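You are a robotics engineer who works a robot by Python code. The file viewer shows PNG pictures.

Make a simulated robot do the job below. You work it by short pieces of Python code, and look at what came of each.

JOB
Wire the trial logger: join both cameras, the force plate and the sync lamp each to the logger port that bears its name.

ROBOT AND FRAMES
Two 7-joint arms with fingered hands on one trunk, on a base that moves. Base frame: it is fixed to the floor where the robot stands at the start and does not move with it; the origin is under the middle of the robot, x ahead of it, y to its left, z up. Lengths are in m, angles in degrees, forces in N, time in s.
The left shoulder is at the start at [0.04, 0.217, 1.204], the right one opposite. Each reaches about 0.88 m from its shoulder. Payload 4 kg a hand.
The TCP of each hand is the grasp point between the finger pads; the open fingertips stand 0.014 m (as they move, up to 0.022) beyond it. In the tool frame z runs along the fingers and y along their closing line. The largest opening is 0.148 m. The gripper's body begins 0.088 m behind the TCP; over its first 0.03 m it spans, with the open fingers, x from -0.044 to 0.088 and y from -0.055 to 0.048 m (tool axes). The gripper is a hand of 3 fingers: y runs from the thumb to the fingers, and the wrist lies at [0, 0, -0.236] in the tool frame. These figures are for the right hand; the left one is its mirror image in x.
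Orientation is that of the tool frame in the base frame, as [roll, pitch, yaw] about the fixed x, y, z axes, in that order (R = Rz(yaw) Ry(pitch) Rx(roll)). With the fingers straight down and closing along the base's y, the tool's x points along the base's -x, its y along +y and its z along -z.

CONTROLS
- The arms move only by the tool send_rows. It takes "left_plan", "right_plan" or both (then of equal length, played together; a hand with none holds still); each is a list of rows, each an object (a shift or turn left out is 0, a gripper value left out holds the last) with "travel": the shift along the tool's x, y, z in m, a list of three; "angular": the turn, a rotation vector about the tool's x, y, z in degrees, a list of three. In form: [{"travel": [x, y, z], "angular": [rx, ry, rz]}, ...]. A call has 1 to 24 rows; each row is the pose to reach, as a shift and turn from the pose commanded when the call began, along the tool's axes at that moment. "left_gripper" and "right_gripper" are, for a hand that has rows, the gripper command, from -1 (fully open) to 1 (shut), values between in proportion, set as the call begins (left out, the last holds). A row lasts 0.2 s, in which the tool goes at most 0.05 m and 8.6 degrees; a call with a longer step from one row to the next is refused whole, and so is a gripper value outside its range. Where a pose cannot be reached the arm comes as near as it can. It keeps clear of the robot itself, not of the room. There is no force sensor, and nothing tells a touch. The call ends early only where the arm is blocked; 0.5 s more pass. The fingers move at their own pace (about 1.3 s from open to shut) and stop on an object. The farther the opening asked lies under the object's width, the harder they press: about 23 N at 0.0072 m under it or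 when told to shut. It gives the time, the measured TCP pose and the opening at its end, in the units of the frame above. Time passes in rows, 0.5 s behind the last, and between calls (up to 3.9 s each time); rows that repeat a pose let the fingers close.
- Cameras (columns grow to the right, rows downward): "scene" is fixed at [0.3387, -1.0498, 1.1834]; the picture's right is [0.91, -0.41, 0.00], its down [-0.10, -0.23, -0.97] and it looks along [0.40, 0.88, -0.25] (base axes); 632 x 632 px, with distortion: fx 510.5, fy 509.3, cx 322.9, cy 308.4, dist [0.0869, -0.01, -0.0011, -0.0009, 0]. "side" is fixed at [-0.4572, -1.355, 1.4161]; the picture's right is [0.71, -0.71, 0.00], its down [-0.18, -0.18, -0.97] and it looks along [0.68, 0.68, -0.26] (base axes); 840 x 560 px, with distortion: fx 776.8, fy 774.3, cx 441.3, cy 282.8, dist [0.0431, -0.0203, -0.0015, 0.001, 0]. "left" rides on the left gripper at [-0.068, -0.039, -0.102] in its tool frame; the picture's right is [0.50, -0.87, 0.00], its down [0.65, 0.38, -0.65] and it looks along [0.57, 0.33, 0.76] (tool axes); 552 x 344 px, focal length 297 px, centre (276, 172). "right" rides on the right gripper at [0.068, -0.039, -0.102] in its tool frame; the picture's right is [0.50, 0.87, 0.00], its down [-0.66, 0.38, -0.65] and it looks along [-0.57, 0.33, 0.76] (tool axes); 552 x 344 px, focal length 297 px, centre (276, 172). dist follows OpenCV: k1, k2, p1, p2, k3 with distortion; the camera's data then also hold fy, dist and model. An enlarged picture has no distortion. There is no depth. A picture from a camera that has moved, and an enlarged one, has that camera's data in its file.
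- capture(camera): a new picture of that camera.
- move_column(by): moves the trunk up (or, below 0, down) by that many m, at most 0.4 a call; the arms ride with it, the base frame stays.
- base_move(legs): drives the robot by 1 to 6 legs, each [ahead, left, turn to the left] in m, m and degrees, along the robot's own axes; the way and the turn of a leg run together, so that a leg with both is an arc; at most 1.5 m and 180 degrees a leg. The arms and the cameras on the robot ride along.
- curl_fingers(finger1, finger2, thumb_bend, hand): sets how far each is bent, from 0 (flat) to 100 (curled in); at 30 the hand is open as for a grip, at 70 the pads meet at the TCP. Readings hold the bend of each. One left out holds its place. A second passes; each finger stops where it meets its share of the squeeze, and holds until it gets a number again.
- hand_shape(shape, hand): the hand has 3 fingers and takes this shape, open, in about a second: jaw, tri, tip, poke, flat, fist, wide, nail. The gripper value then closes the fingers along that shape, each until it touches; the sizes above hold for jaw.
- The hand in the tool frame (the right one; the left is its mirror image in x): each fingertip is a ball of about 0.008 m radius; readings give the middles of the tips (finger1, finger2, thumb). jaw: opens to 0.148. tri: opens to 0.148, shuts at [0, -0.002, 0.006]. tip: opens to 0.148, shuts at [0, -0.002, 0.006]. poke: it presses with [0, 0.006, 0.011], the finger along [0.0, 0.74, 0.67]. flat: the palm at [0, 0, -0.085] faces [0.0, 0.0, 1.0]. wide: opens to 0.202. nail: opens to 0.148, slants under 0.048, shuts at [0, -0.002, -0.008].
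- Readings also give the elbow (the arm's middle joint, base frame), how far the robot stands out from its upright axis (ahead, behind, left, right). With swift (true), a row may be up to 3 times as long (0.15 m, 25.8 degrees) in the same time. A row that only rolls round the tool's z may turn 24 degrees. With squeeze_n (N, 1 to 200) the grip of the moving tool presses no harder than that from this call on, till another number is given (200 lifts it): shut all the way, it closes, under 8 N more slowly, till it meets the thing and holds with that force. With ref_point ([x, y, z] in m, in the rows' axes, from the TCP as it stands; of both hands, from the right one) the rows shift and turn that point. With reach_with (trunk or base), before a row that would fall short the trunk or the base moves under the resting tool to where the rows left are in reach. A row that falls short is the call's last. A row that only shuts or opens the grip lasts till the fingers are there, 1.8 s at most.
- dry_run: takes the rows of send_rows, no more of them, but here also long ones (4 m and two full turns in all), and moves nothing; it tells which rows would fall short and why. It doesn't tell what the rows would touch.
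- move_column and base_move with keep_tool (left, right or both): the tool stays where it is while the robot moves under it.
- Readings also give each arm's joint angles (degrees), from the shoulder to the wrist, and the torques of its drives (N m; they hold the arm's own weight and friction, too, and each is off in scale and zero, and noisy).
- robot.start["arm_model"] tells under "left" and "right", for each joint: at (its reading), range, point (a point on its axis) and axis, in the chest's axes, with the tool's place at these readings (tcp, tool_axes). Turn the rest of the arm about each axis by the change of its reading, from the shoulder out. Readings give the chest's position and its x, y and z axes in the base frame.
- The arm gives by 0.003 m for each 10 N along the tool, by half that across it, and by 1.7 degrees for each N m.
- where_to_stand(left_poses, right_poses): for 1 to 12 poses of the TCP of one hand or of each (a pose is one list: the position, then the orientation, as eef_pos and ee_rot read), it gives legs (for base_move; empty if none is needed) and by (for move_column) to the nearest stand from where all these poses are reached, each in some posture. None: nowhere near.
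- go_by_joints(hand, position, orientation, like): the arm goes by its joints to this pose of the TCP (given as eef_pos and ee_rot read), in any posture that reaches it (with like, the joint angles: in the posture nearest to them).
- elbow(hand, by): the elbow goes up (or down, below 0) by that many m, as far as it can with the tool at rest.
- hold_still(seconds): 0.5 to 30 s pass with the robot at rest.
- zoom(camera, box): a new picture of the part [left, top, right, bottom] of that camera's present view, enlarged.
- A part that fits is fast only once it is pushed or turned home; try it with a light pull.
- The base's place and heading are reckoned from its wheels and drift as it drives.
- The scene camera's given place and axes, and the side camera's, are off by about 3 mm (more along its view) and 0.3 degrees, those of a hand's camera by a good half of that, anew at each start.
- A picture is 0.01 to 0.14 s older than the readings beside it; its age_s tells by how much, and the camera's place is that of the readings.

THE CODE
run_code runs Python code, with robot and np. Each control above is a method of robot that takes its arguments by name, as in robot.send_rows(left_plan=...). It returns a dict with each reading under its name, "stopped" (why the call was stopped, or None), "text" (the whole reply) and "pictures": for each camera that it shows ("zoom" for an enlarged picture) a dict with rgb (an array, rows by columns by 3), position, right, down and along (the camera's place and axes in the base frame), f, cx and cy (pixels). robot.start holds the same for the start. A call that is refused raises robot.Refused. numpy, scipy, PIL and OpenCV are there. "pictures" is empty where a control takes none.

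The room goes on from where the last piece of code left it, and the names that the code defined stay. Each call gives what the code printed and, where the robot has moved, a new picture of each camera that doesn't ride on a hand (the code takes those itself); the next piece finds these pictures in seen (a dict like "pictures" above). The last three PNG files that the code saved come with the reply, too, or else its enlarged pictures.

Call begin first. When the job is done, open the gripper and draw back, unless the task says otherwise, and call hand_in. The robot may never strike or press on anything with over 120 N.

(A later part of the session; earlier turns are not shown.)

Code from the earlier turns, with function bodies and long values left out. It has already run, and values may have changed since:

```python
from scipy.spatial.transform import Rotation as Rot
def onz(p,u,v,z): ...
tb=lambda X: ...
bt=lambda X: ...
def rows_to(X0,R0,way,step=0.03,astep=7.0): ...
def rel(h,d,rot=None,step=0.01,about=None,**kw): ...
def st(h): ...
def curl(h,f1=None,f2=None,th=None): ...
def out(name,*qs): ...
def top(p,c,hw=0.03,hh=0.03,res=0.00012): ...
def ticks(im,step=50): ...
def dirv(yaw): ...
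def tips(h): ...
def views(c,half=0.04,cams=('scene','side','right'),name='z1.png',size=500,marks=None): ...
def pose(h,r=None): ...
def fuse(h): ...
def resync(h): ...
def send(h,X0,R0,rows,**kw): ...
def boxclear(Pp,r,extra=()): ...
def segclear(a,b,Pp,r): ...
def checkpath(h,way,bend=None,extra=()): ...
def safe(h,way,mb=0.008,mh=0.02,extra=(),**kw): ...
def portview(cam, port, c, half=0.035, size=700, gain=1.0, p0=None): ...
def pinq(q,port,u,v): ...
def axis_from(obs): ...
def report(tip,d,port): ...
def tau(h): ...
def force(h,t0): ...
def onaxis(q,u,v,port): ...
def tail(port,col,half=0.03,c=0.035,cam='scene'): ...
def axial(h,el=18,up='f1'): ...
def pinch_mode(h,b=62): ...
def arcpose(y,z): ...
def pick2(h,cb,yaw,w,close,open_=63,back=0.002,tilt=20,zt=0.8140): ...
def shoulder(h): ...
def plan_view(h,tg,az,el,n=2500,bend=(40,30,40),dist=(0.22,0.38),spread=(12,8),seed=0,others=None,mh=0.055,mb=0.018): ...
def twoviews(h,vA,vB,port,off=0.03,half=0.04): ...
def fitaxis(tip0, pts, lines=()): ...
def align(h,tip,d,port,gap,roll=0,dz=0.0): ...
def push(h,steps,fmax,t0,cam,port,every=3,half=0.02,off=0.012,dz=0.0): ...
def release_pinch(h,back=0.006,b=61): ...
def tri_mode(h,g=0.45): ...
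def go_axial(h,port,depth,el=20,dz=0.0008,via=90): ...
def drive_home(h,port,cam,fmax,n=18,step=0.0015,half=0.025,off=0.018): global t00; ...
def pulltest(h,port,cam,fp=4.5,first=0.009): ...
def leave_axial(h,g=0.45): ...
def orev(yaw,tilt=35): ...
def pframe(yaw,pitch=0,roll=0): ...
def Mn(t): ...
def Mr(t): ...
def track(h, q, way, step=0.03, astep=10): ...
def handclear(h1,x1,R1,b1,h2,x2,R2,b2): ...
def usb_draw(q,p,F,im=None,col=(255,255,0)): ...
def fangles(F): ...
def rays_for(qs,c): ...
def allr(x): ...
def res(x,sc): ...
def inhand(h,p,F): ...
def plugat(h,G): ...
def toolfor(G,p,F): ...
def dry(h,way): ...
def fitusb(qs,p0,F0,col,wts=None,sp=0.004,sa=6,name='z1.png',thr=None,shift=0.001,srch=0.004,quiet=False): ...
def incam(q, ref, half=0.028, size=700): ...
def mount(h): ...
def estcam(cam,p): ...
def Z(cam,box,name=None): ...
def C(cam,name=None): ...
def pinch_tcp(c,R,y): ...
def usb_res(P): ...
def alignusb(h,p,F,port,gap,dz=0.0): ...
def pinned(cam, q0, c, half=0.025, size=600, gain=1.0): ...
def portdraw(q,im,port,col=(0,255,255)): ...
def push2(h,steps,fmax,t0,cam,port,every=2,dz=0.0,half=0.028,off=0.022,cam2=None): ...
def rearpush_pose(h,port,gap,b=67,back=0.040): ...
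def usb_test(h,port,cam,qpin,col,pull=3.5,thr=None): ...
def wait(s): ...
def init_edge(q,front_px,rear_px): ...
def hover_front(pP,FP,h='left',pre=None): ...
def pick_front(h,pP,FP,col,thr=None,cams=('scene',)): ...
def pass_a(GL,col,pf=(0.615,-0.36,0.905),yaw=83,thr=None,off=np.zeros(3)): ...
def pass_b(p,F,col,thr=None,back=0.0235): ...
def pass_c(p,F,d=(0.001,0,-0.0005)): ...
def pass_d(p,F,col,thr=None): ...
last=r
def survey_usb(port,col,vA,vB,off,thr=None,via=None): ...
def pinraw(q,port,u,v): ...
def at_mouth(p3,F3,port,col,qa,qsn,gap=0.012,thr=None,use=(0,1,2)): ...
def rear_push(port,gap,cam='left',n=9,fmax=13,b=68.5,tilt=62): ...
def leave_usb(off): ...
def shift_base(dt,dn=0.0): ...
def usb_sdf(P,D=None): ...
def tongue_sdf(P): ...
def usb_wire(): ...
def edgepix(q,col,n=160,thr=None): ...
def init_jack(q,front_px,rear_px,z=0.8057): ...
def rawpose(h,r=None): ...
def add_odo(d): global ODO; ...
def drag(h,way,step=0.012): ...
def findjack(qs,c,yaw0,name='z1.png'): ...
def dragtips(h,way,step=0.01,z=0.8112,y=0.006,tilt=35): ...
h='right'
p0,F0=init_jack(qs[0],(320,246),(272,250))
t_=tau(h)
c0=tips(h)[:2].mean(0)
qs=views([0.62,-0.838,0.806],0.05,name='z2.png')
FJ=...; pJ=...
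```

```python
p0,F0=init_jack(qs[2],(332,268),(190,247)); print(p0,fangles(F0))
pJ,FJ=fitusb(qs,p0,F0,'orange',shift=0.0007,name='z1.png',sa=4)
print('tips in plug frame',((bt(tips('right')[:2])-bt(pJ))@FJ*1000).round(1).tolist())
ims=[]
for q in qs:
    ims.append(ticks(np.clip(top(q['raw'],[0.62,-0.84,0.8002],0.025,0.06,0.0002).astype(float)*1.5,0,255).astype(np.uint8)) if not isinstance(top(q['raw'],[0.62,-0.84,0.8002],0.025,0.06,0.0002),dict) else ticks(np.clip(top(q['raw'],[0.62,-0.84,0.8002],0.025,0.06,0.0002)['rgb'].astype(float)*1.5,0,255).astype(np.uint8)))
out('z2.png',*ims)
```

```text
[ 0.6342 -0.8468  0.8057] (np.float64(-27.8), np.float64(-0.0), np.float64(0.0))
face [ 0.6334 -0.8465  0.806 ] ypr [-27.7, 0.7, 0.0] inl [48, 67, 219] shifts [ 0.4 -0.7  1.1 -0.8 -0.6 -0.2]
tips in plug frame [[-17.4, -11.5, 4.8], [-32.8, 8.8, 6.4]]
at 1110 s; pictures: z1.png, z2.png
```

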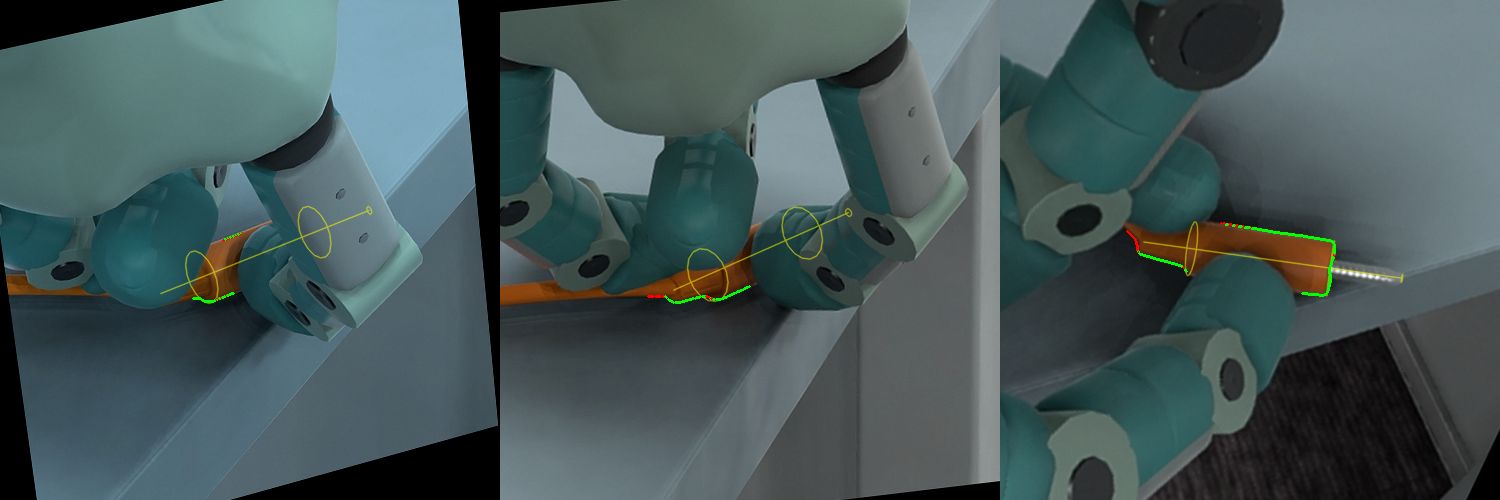

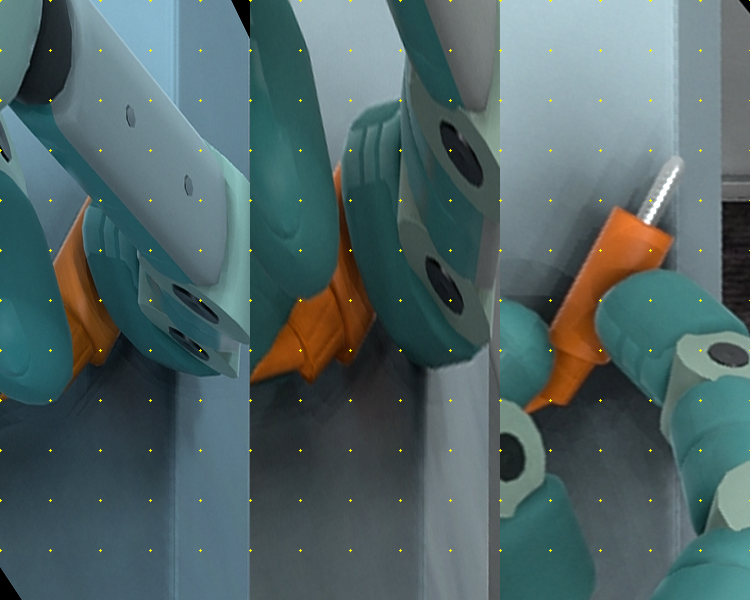

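```python
def jk(qs,p,F,sa=8,name='z1.png'):
    p,F=fitusb(qs,p,F,'orange',shift=0.0007,name=name,sa=sa,quiet=True)
    p,F=fitusb(qs,p,F,'orange',shift=0.0007,name=name,sa=sa)
    print('tips in plug frame',((bt(tips('right')[:2])-bt(p))@F*1000).round(1).tolist()); return p,F
rel(h,[0,-0.002,0],step=0.002); curl(h,67.7,67.7); rel(h,[0,-0.003,0],step=0.0015); print(tips(h)[:2])
qs=views([0.62,-0.842,0.806],0.04,name='z2.png')
pJ,FJ=jk(qs,pJ+[0.001,0,0],pframe(-16))
```

```text
[[ 0.6132 -0.8511  0.8113]
 [ 0.6132 -0.8266  0.8143]]
face [ 0.6368 -0.8538  0.8069] ypr [-38.2, 2.3, 0.4] inl [26, 55, 138] shifts [-0.2 -0.6  0.9  0.2 -0.6 -0.4]
face [ 0.6368 -0.8549  0.8075] ypr [-39.3, 3.2, 0.5] inl [25, 58, 219] shifts [ 0.3 -0.9  1.  -0.2 -1.  -0.1]
tips in plug frame [[-20.4, -12.0, 5.0], [-35.7, 7.0, 8.7]]
at 1114 s; pictures: scene, side, z2.png, z1.png
```

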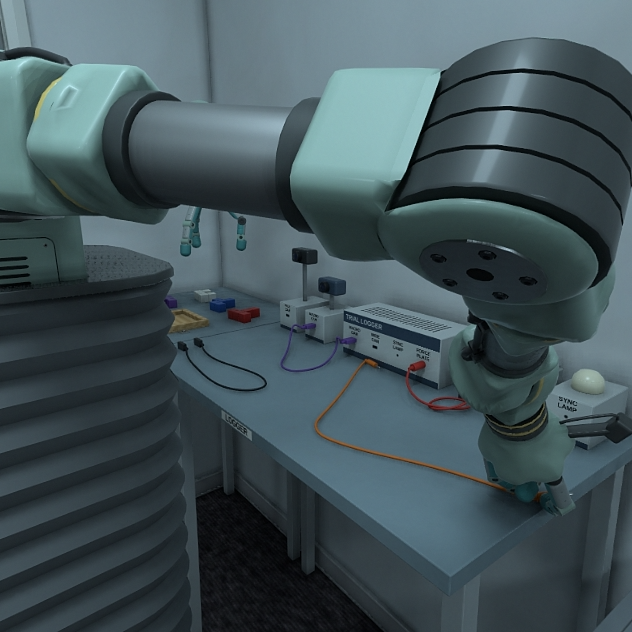

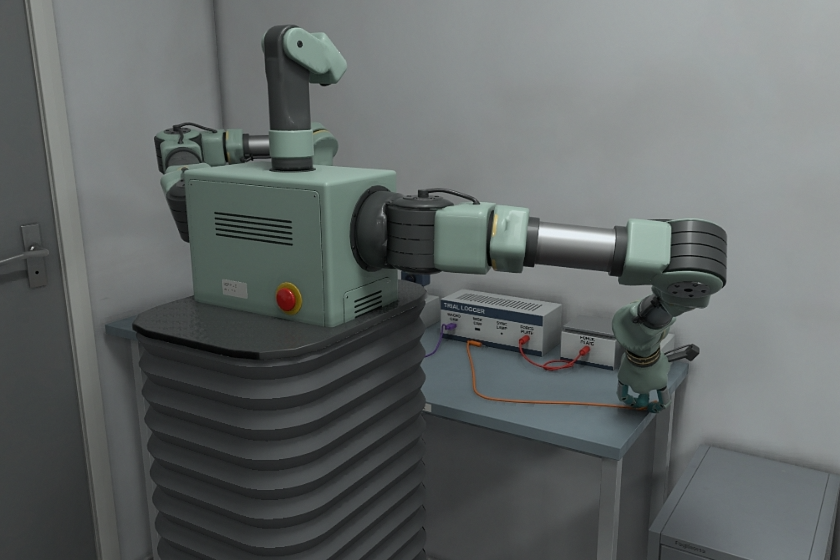

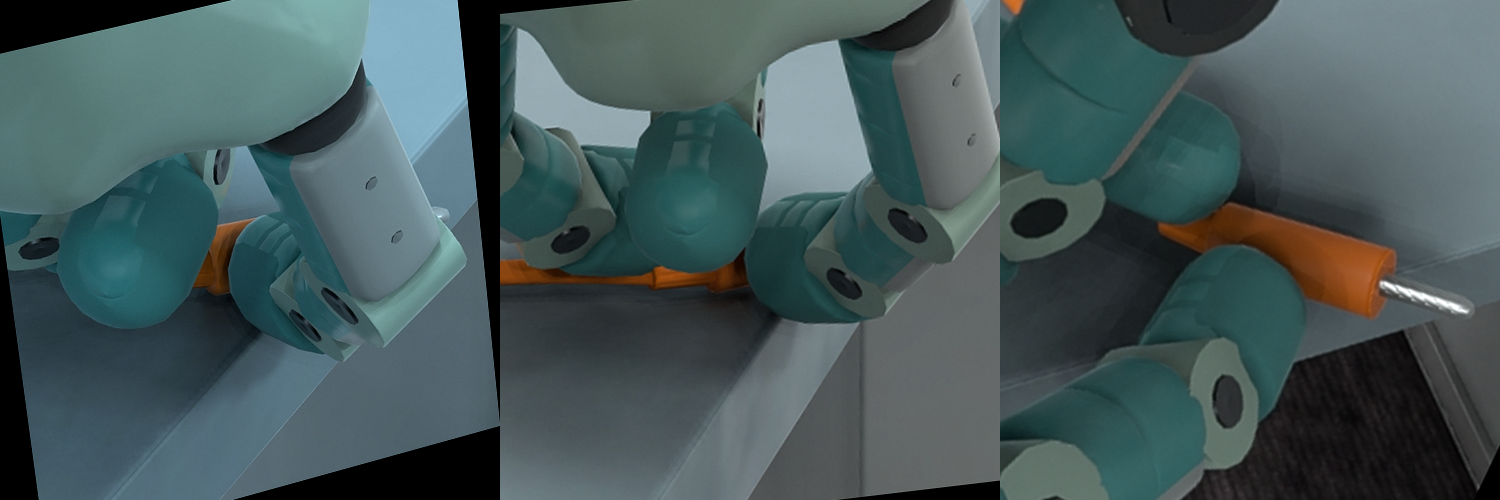

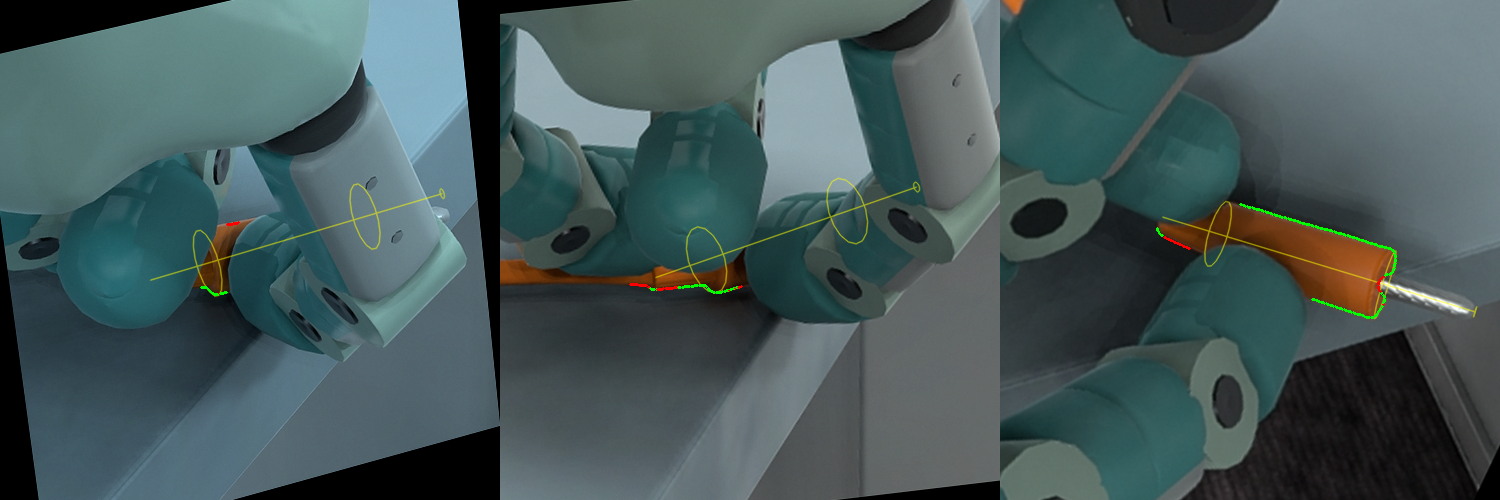

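```python
curl(h,67.7,62.5); wait(0.3); print(tips(h)[:2])
o=tips(h)[0].copy()
qs=views([0.625,-0.845,0.806],0.04,name='z2.png')
pJ,FJ=jk(qs,pJ*[1,1,0]+[0,0,0.8057],pframe(-42))
```

```text
[[ 0.6136 -0.8519  0.8109]
 [ 0.6079 -0.8178  0.8113]]
face [ 0.6321 -0.85    0.8099] ypr [-44.2, 9.6, 0.2] inl [59, 61, 241] shifts [ 0.  -0.   0.1 -0.7  0.1  0.5]
face [ 0.6313 -0.85    0.811 ] ypr [-45.9, 12.6, 0.5] inl [40, 171, 245] shifts [-0.1 -0.3  0.5 -0.4 -0.3  0.2]
tips in plug frame [[-10.7, -14.0, 2.4], [-38.4, 5.7, 8.8]]
at 1116 s; pictures: scene, side, z2.png, z1.png
```

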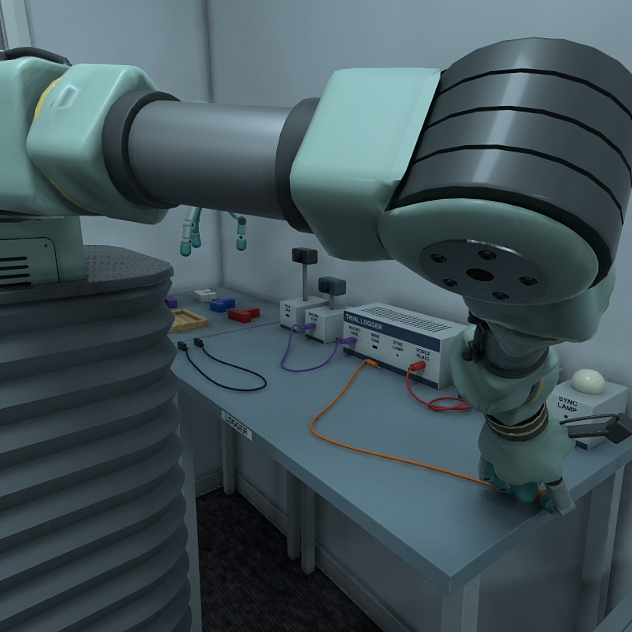

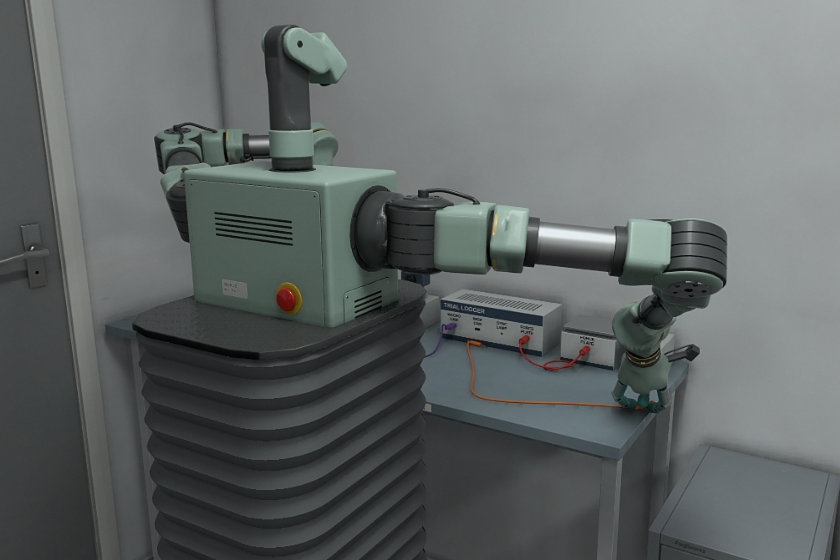

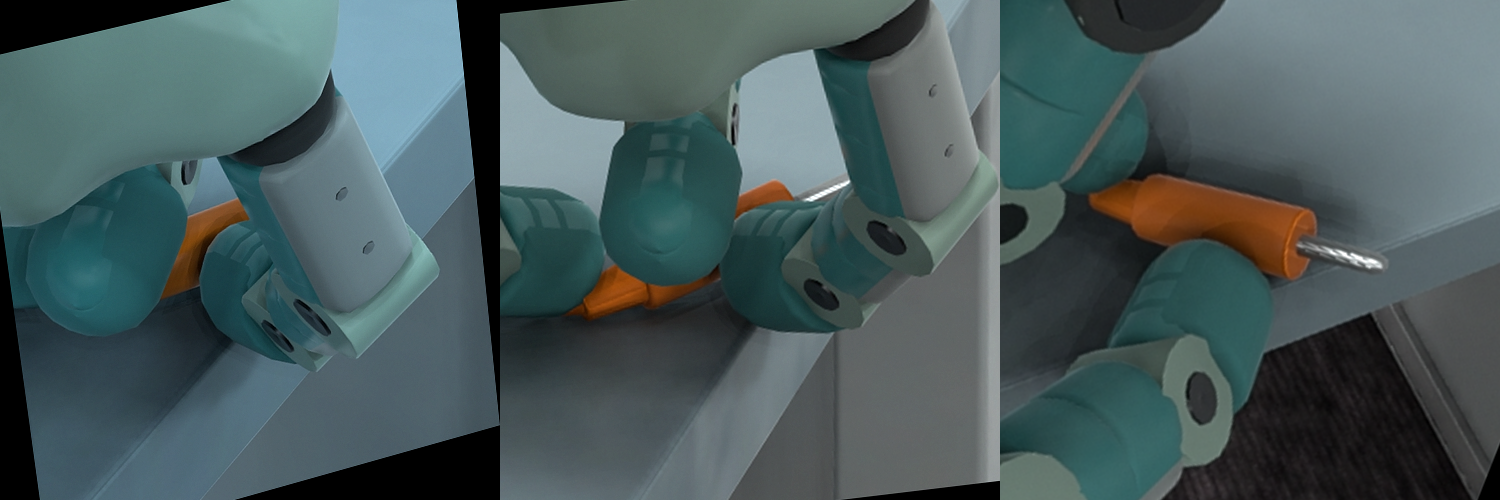

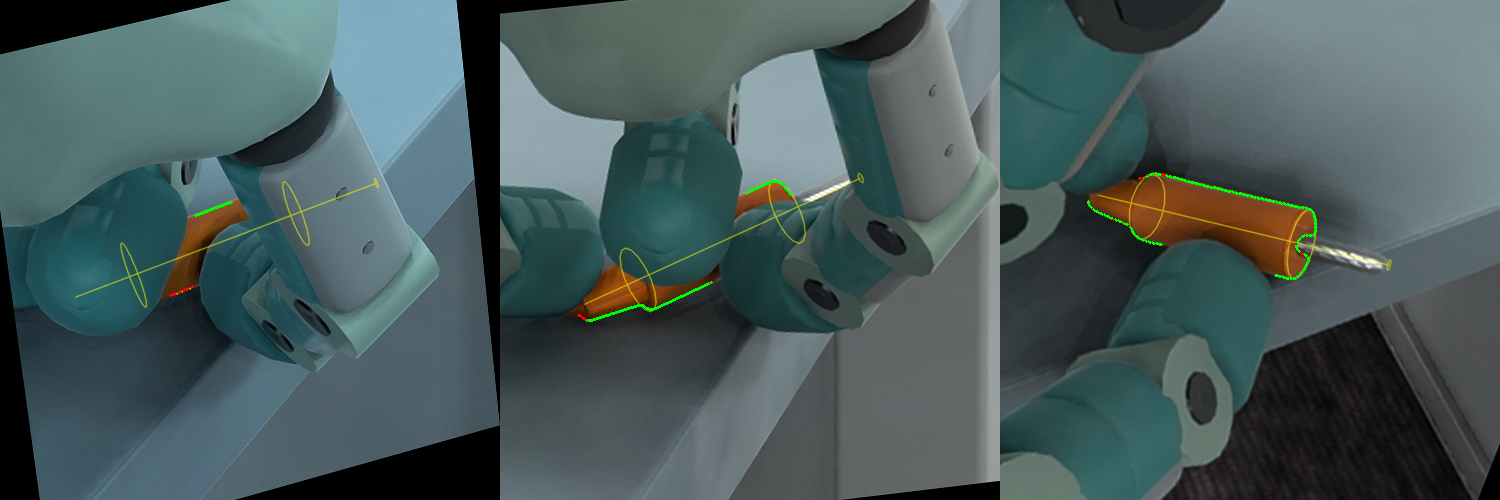

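```python
o=tips(h)[0].copy()
rel(h,[0,0,0.0005],rot=np.degrees(np.radians(8))*dirv(-15),about=o,step=0.003); print(tips(h)[:2])
qs=views([0.625,-0.845,0.806],0.04,name='z2.png')
pJ,FJ=jk(qs,pJ*[1,1,0]+[0,0,0.8057],pframe(-46))
```

```text
[[ 0.6134 -0.8529  0.8107]
 [ 0.6067 -0.8192  0.8152]]
face [ 0.6308 -0.8523  0.8072] ypr [-47.1, 4.0, 0.0] inl [10, 139, 237] shifts [-0.1 -0.2  0.9 -0.5 -0.7  0. ]
face [ 0.6306 -0.8524  0.8074] ypr [-47.2, 4.0, 0.0] inl [10, 139, 237] shifts [-0.  -0.3  1.  -0.6 -0.8  0.1]
tips in plug frame [[-11.1, -12.9, 4.2], [-40.0, 5.1, 10.7]]
at 1118 s; pictures: scene, side, z2.png, z1.png
```

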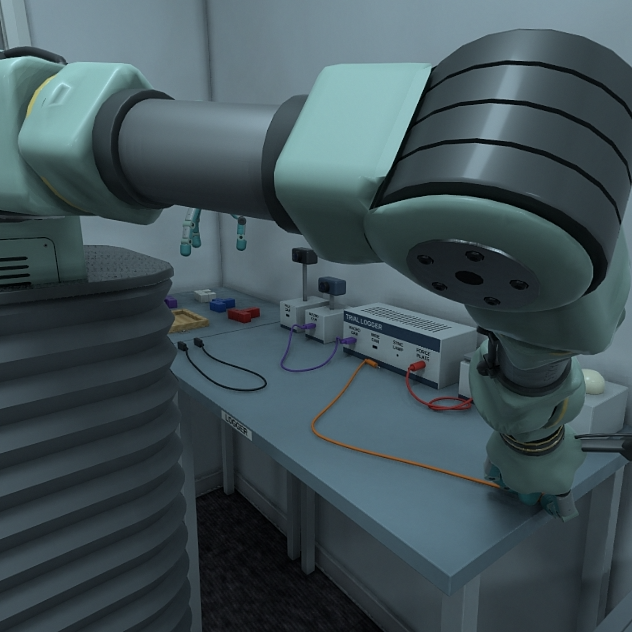

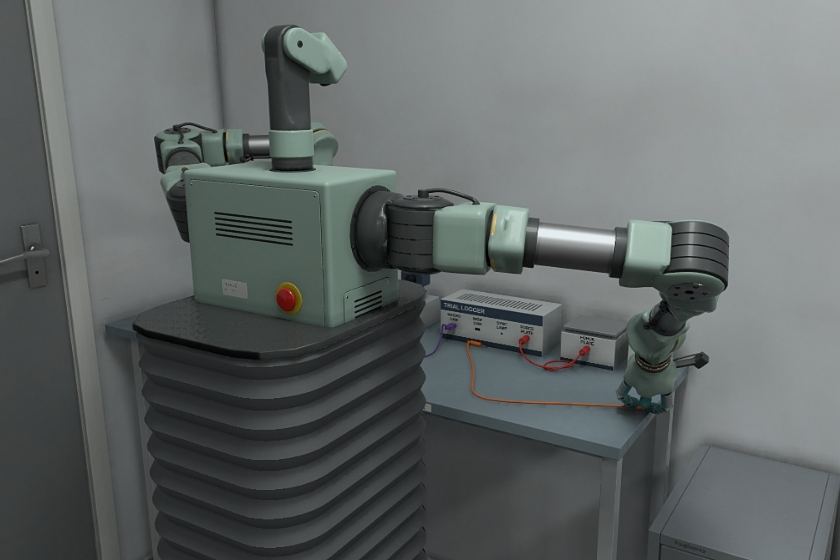

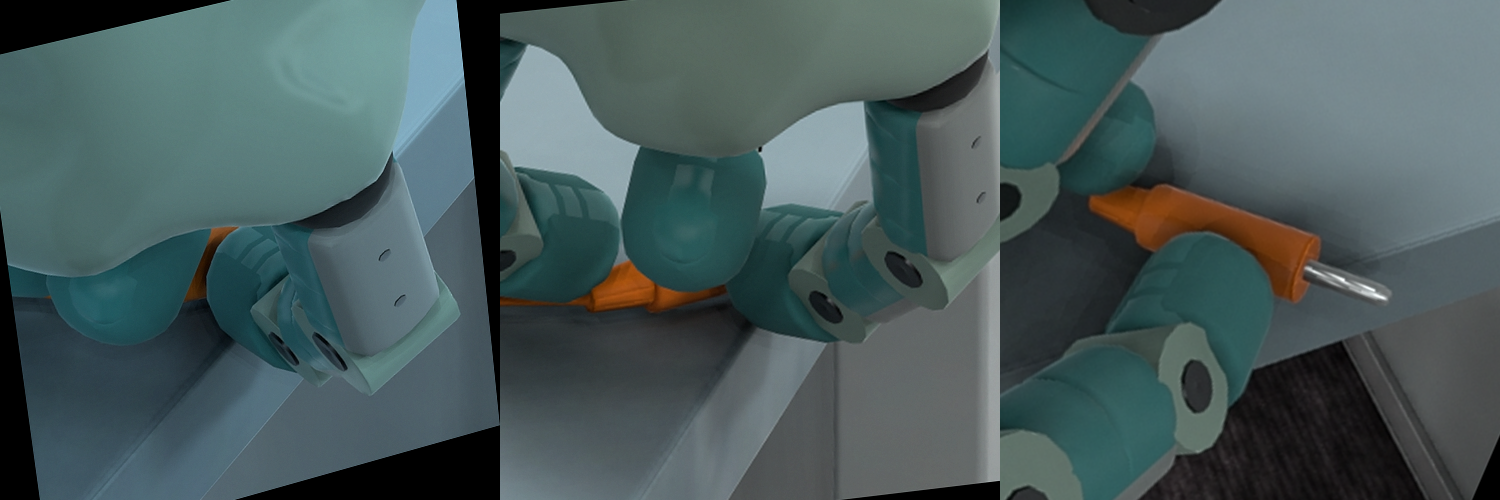

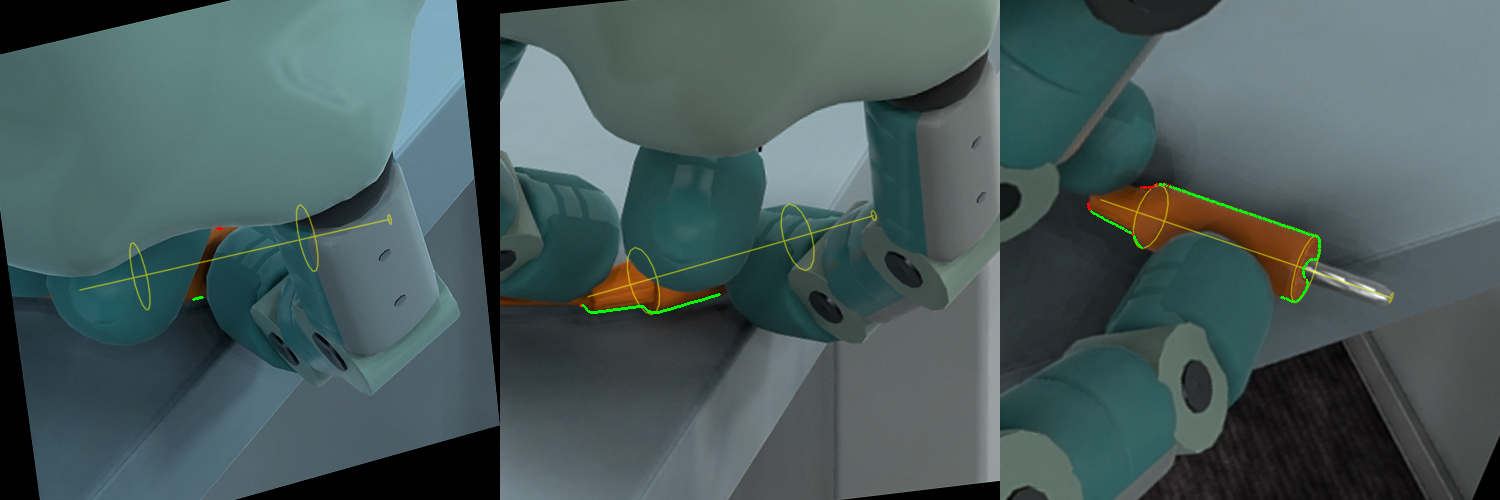

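```python
o=tips(h)[0].copy()
rel(h,[0,0,0.0006],rot=[0,0,-26],about=o,step=0.003)
o=tips(h)[0].copy()
rel(h,-0.004*dirv(-47)+0.0005*dirv(-137),rot=[0,0,-26],about=o,step=0.003); print(tips(h)[:2]); st(h)
qs=views([0.625,-0.845,0.806],0.04,name='z2.png')
pJ,FJ=jk(qs,pJ*[1,1,0]+[0,0,0.8057],pframe(-50))
```

```text
[[ 0.6102 -0.8499  0.8126]
 [ 0.6306 -0.8245  0.8145]]
right tb [ 0.6188 -0.8434  0.8228] yaw 130.5 tilt -37.8 roll -7.4 q [72, 63, -105, 111, 51, -82, -38] bend [67.0, 62.0, 100.0] tips [[0.0119, 0.0067, 0.0058], [-0.0205, 0.0104, 0.0058], [0.0004, 0.0282, -0.0389]]
face [ 0.6286 -0.8538  0.807 ] ypr [-54.1, 0.4, 0.0] inl [147, 25, 152] shifts [-0.2 -1.1  2.1  0.2 -1.8  0.3]
face [ 0.6278 -0.854   0.8075] ypr [-54.3, 0.4, 0.0] inl [147, 19, 157] shifts [-0.3 -1.1  2.3  0.  -1.9  0.6]
tips in plug frame [[-13.5, -11.9, 5.2], [-22.2, 19.5, 7.1]]
at 1122 s; pictures: scene, side, z2.png, z1.png
```

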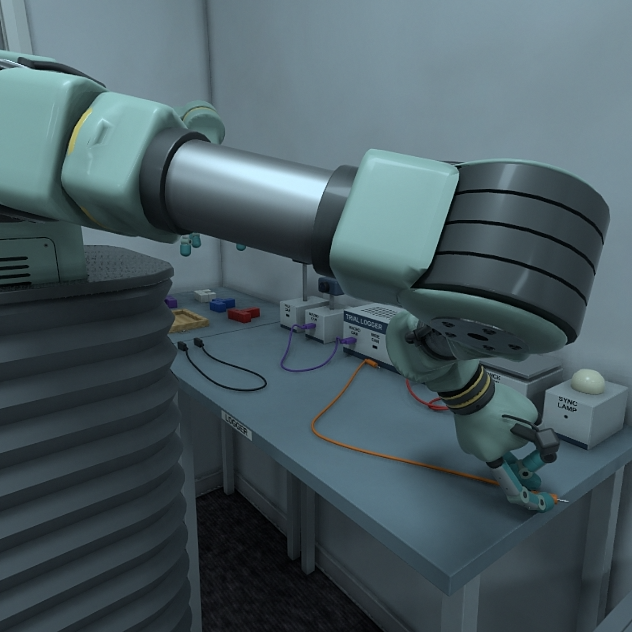

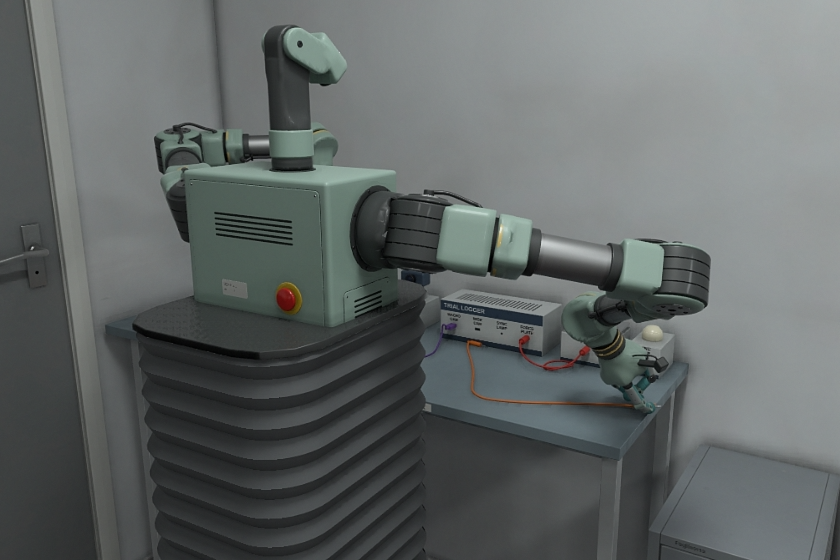

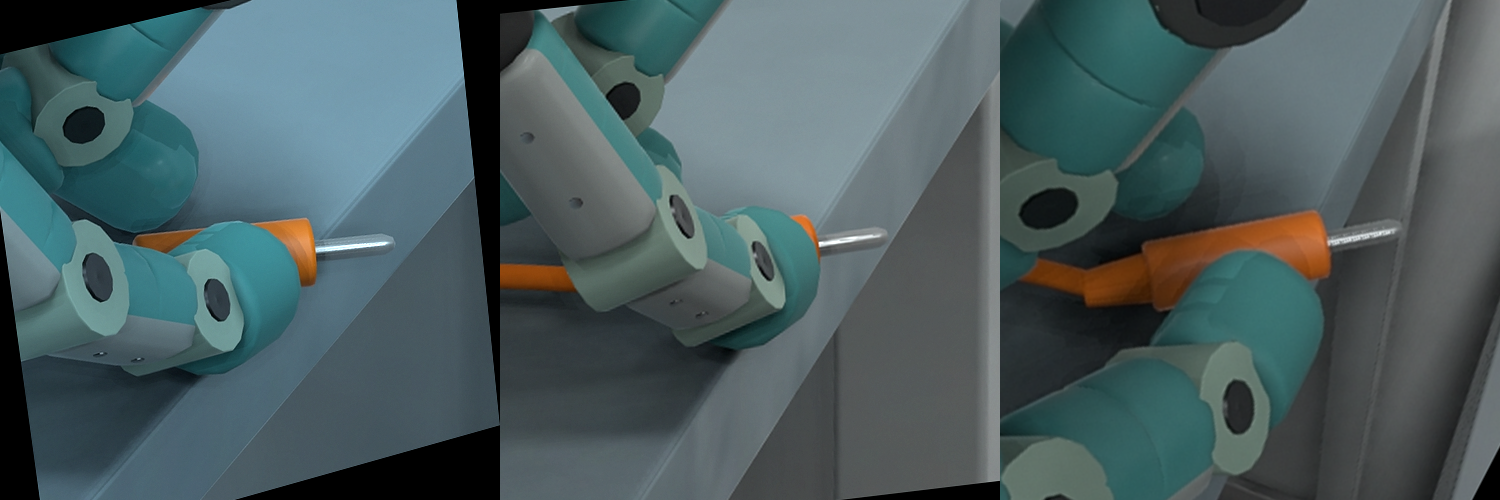

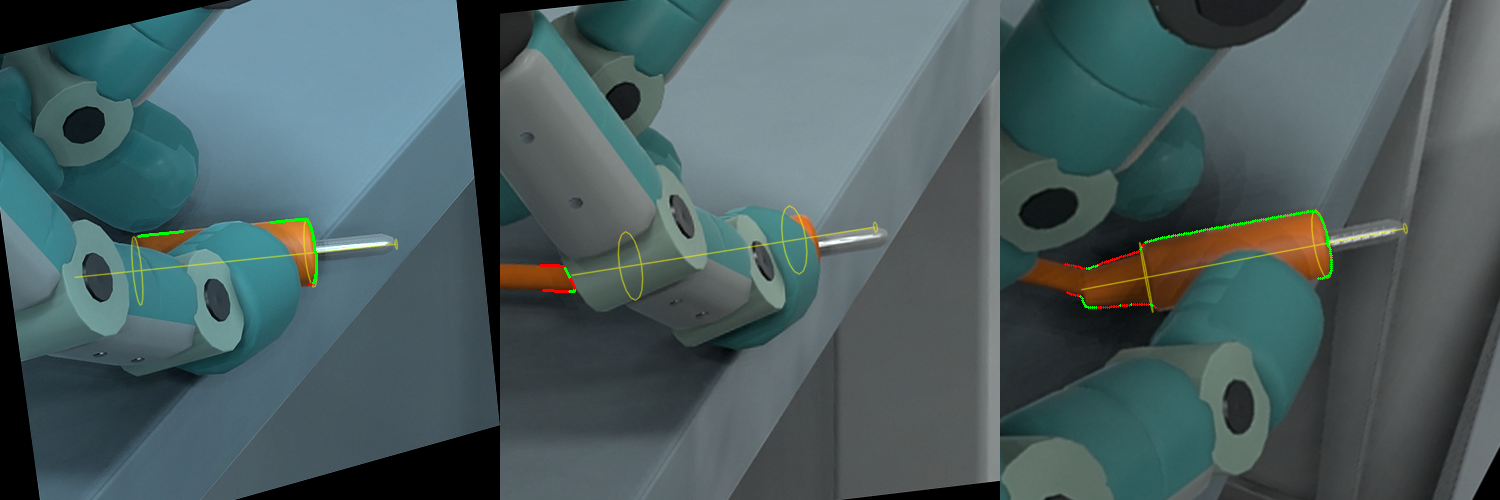

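```python
X,R=pose(h); Xr,Rr=rawpose(h); print(tb(X),tb(Xr),np.degrees(Rot.from_matrix(R.T@Rr).as_rotvec()))
for i in range(3):
    wait(0.5); Xr,Rr=rawpose(h); print(tb(Xr),np.degrees(Rot.from_matrix(R.T@Rr).as_rotvec()),last['right_fingertips'][:2],last['right_joint torques'])
p_,F_=fitusb([qs[0],qs[2]],pJ*[1,1,0]+[0,0,0.8057],pframe(-54),'orange',shift=0.0005,sa=4)
```

```text
[ 0.6188 -0.8434  0.8228] [ 0.6175 -0.8436  0.8229] [-0.0429 -0.1872  0.1497]
[ 0.6178 -0.8436  0.8228] [-0.0558 -0.1697  0.0099] [[0.0119, 0.0067, 0.0058], [-0.0205, 0.0104, 0.0058]] [13.15, 4.24, 4.76, 1.67, -0.5, -0.13, -0.02]
[ 0.6178 -0.8436  0.8229] [-0.0558 -0.1697  0.0099] [[0.0119, 0.0067, 0.0058], [-0.0205, 0.0104, 0.0058]] [12.71, 4.68, 5.58, 1.31, -0.5, -0.13, -0.06]
[ 0.6178 -0.8436  0.8229] [-0.0558 -0.1697  0.0099] [[0.0119, 0.0067, 0.0058], [-0.0205, 0.0104, 0.0058]] [12.88, 4.91, 5.39, 1.48, -0.45, -0.13, -0.01]
face [ 0.6277 -0.8552  0.8076] ypr [-53.7, -0.0, -0.0] inl [147, 173] shifts [ 0.8 -0.9 -0.8  0.9]
at 1123 s; pictures: scene, side, z1.png
```

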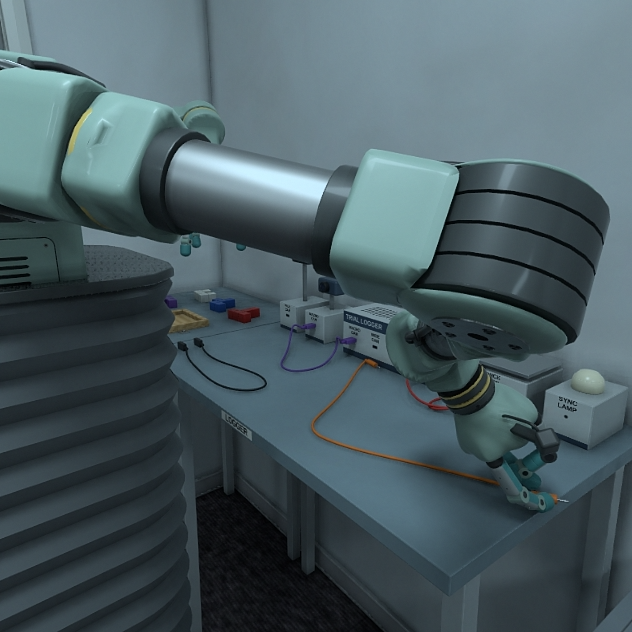

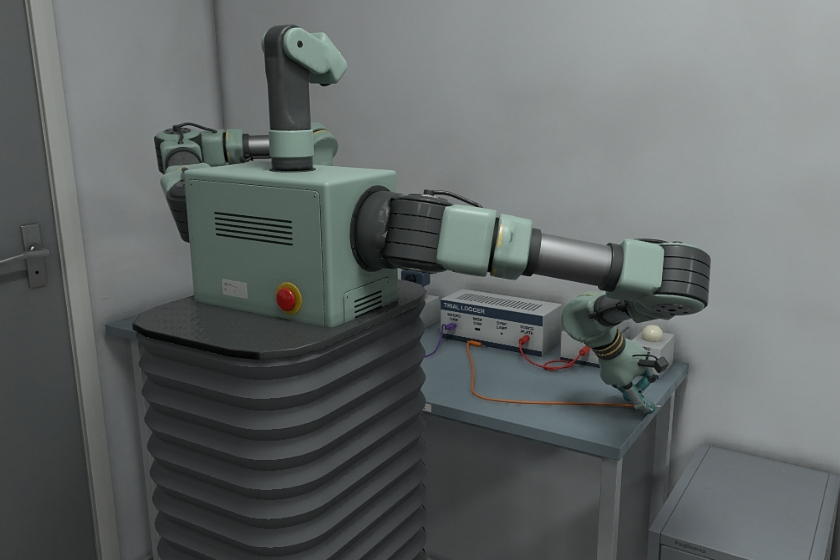

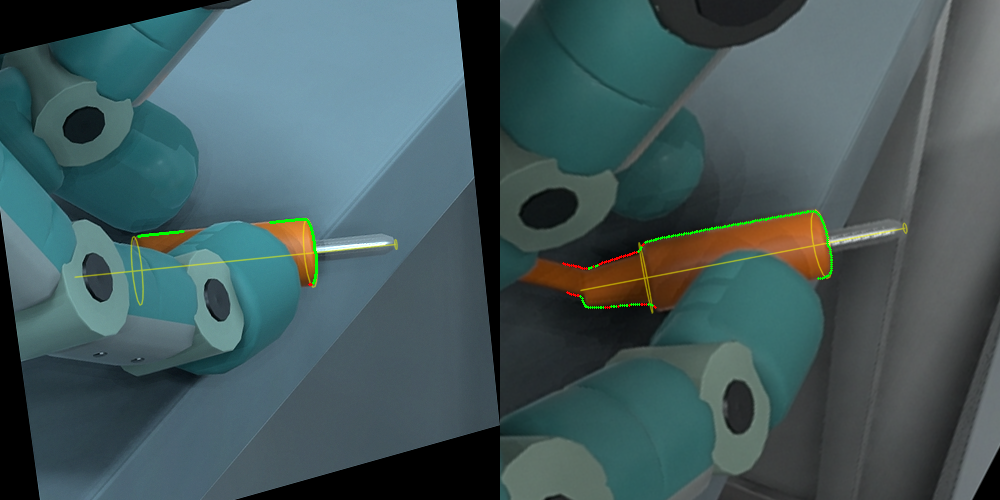

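```python
def ppose(c,hd,tilt,roll,y):
    R=Rot.from_rotvec(bt(dirv(hd))*np.radians(roll)).as_matrix()@orev(hd,tilt); return pinch_tcp(c,R,y),R
def pgo(h,way,step=0.003,astep=3):
    X0,R0=pose(h); return send(h,X0,R0,rows_to(X0,R0,[(bt(x),R) for x,R in way],step,astep))
resync(h)
curl(h,65,63.5)
pgo(h,[ppose([0.6202,-0.8409,0.8112],-52,33,0,0.008)]); curl(h,65.5,65.5); print(tips(h)[:2])
t_=tau(h); curl(h,66.8,66.8); print(tips(h)[:2],force(h,t_))
pgo(h,[ppose([0.6215,-0.843,0.8108],-36,33,2,0.0073),ppose([0.623,-0.8455,0.8104],-20,33,4,0.0073)]); print(tips(h)[:2],force(h,t_))
qs=views([0.625,-0.845,0.806],0.04,name='z2.png')
pJ,FJ=jk(qs,tips(h)[:2].mean(0)*[1,1,0]+[0,0,0.8057]+0.015*dirv(-38),pframe(-38))
```

```text
[[ 0.6096 -0.8498  0.8108]
 [ 0.6314 -0.8303  0.8109]]
[[ 0.6103 -0.8494  0.8114]
 [ 0.6298 -0.8326  0.8113]] [ 0.3 -0.6 -0.1]
[[ 0.6183 -0.8588  0.8094]
 [ 0.6278 -0.8332  0.8118]] [ 0.3 -0.3  1.3]
face [ 0.6317 -0.8542  0.806 ] ypr [-43.7, -0.7, 0.0] inl [108, 117, 203] shifts [ 0.1 -0.1  0.6 -0.5 -0.5 -0. ]
face [ 0.6317 -0.8537  0.8057] ypr [-43.4, -1.3, 0.0] inl [107, 119, 220] shifts [-0.2 -0.1  1.1 -0.5 -0.7 -0.1]
tips in plug frame [[-6.3, -12.8, 3.6], [-17.0, 12.3, 5.7]]
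at 1132 s; pictures: scene, side, z2.png, z1.png
```

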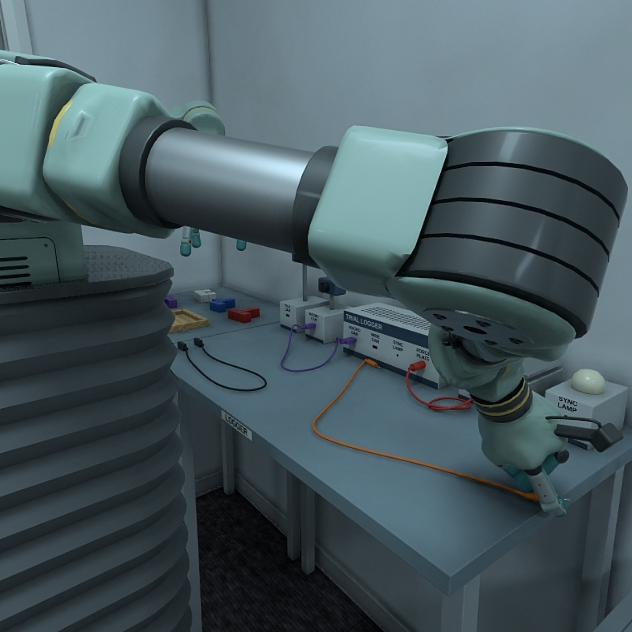

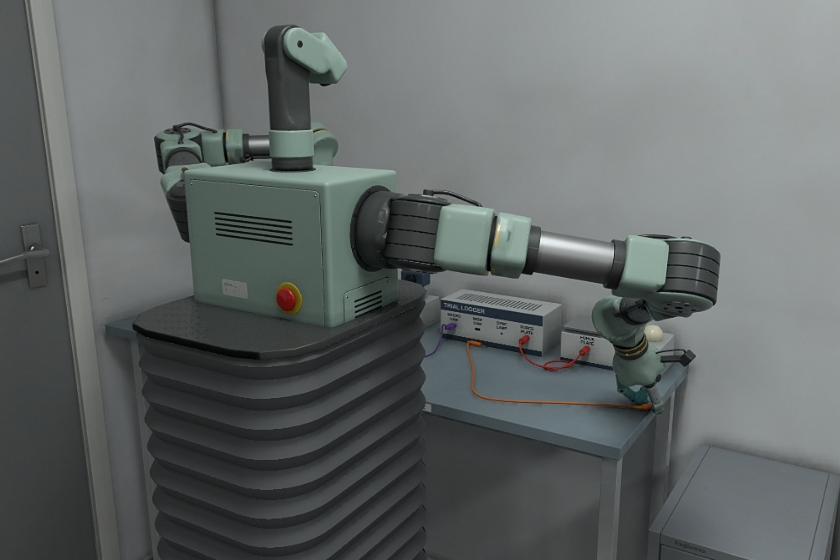

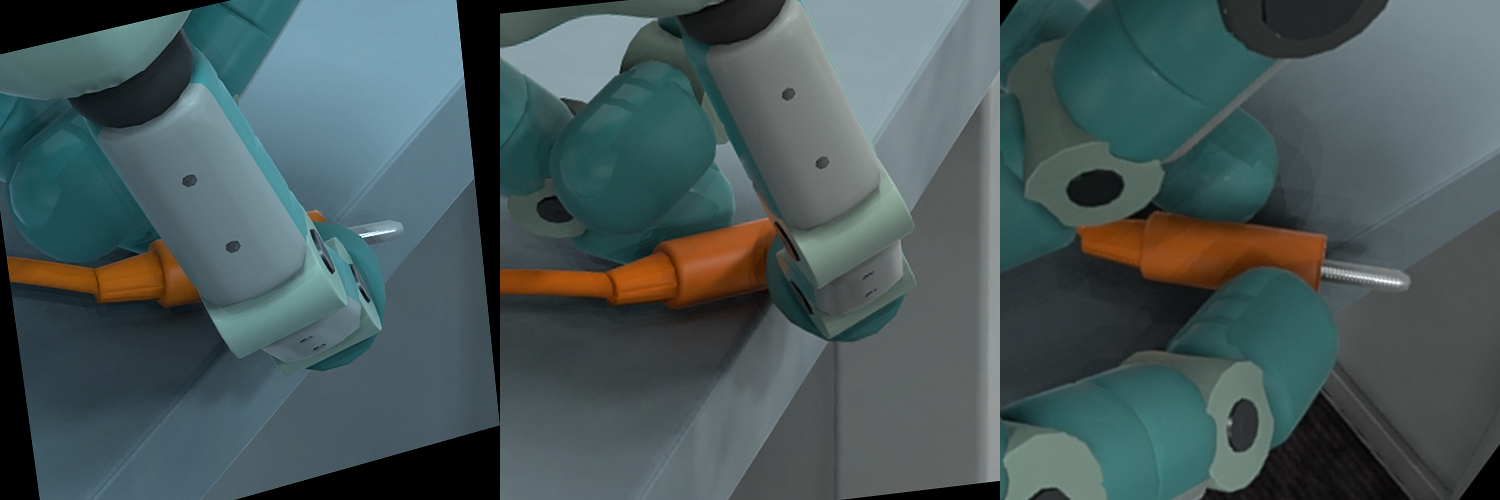

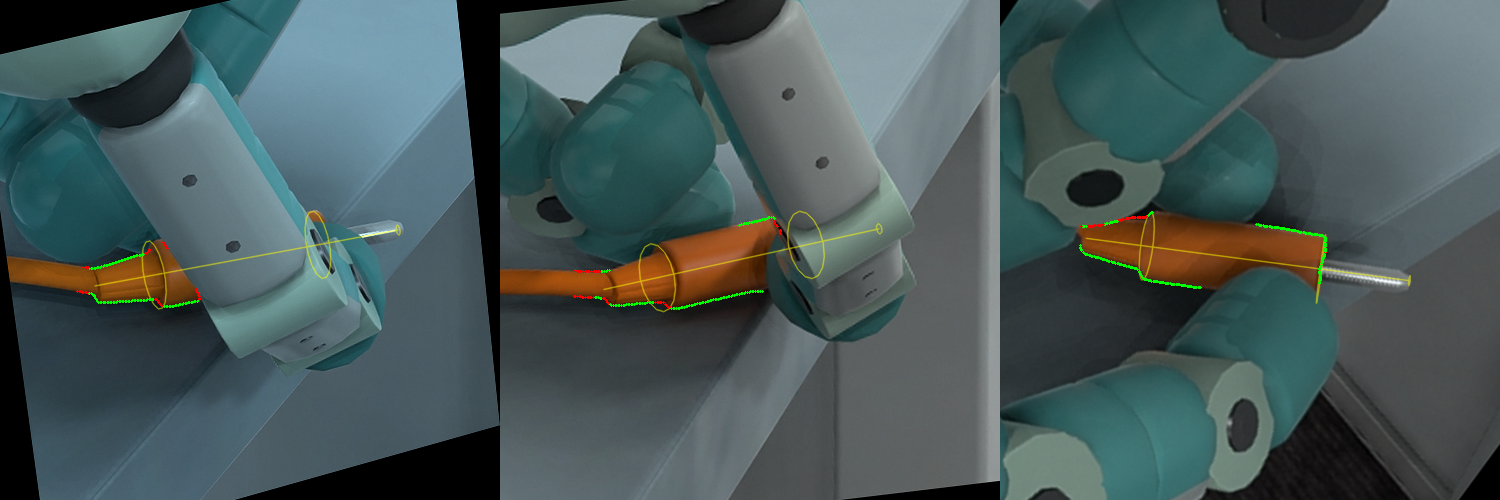

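```python
t_=tau(h)
for k in range(4):
    i_=tips(h)[1].copy()
    rel(h,[0,-0.0009,-0.0002],rot=4.0*dirv(-22),about=i_,step=0.003); print(tips(h)[:2].round(4).tolist(),force(h,t_),tb(rawpose(h)[0]-pose(h)[0]))
qs=views([0.625,-0.848,0.806],0.04,name='z2.png')
pJ,FJ=jk(qs,pJ+[0,-0.002,0],pframe(-44))
```

```text
[[0.6185, -0.8585, 0.8069], [0.6274, -0.8328, 0.811]] [ 0.2 -0.4  0.9] [ 0.0018 -0.0012 -0.0004]
[[0.6184, -0.859, 0.8068], [0.629, -0.8345, 0.8102]] [ 0.1 -0.3  1.5] [ 0.0025 -0.0018 -0.0003]
[[0.6182, -0.8594, 0.803], [0.6272, -0.8346, 0.8097]] [ 0.7 -0.   1.4] [ 0.0021 -0.0013 -0.001 ]
[[0.6177, -0.8585, 0.8028], [0.623, -0.8332, 0.8098]] [ 4.2 -0.9  1. ] [ 0.0025 -0.0024  0.001 ]
face [ 0.6303 -0.8535  0.8052] ypr [-42.8, 2.5, -0.0] inl [51, 61, 175] shifts [ 2.4 -0.8  2.1 -0.1 -3.5 -0.9]
face [ 0.6307 -0.8516  0.8043] ypr [-43.2, 3.0, 0.0] inl [76, 77, 168] shifts [ 2.8 -0.7  1.4  0.4 -3.  -1.2]
tips in plug frame [[-4.8, -13.8, -1.2], [-17.9, 8.2, 6.4]]
at 1136 s; pictures: scene, side, z2.png, z1.png
```

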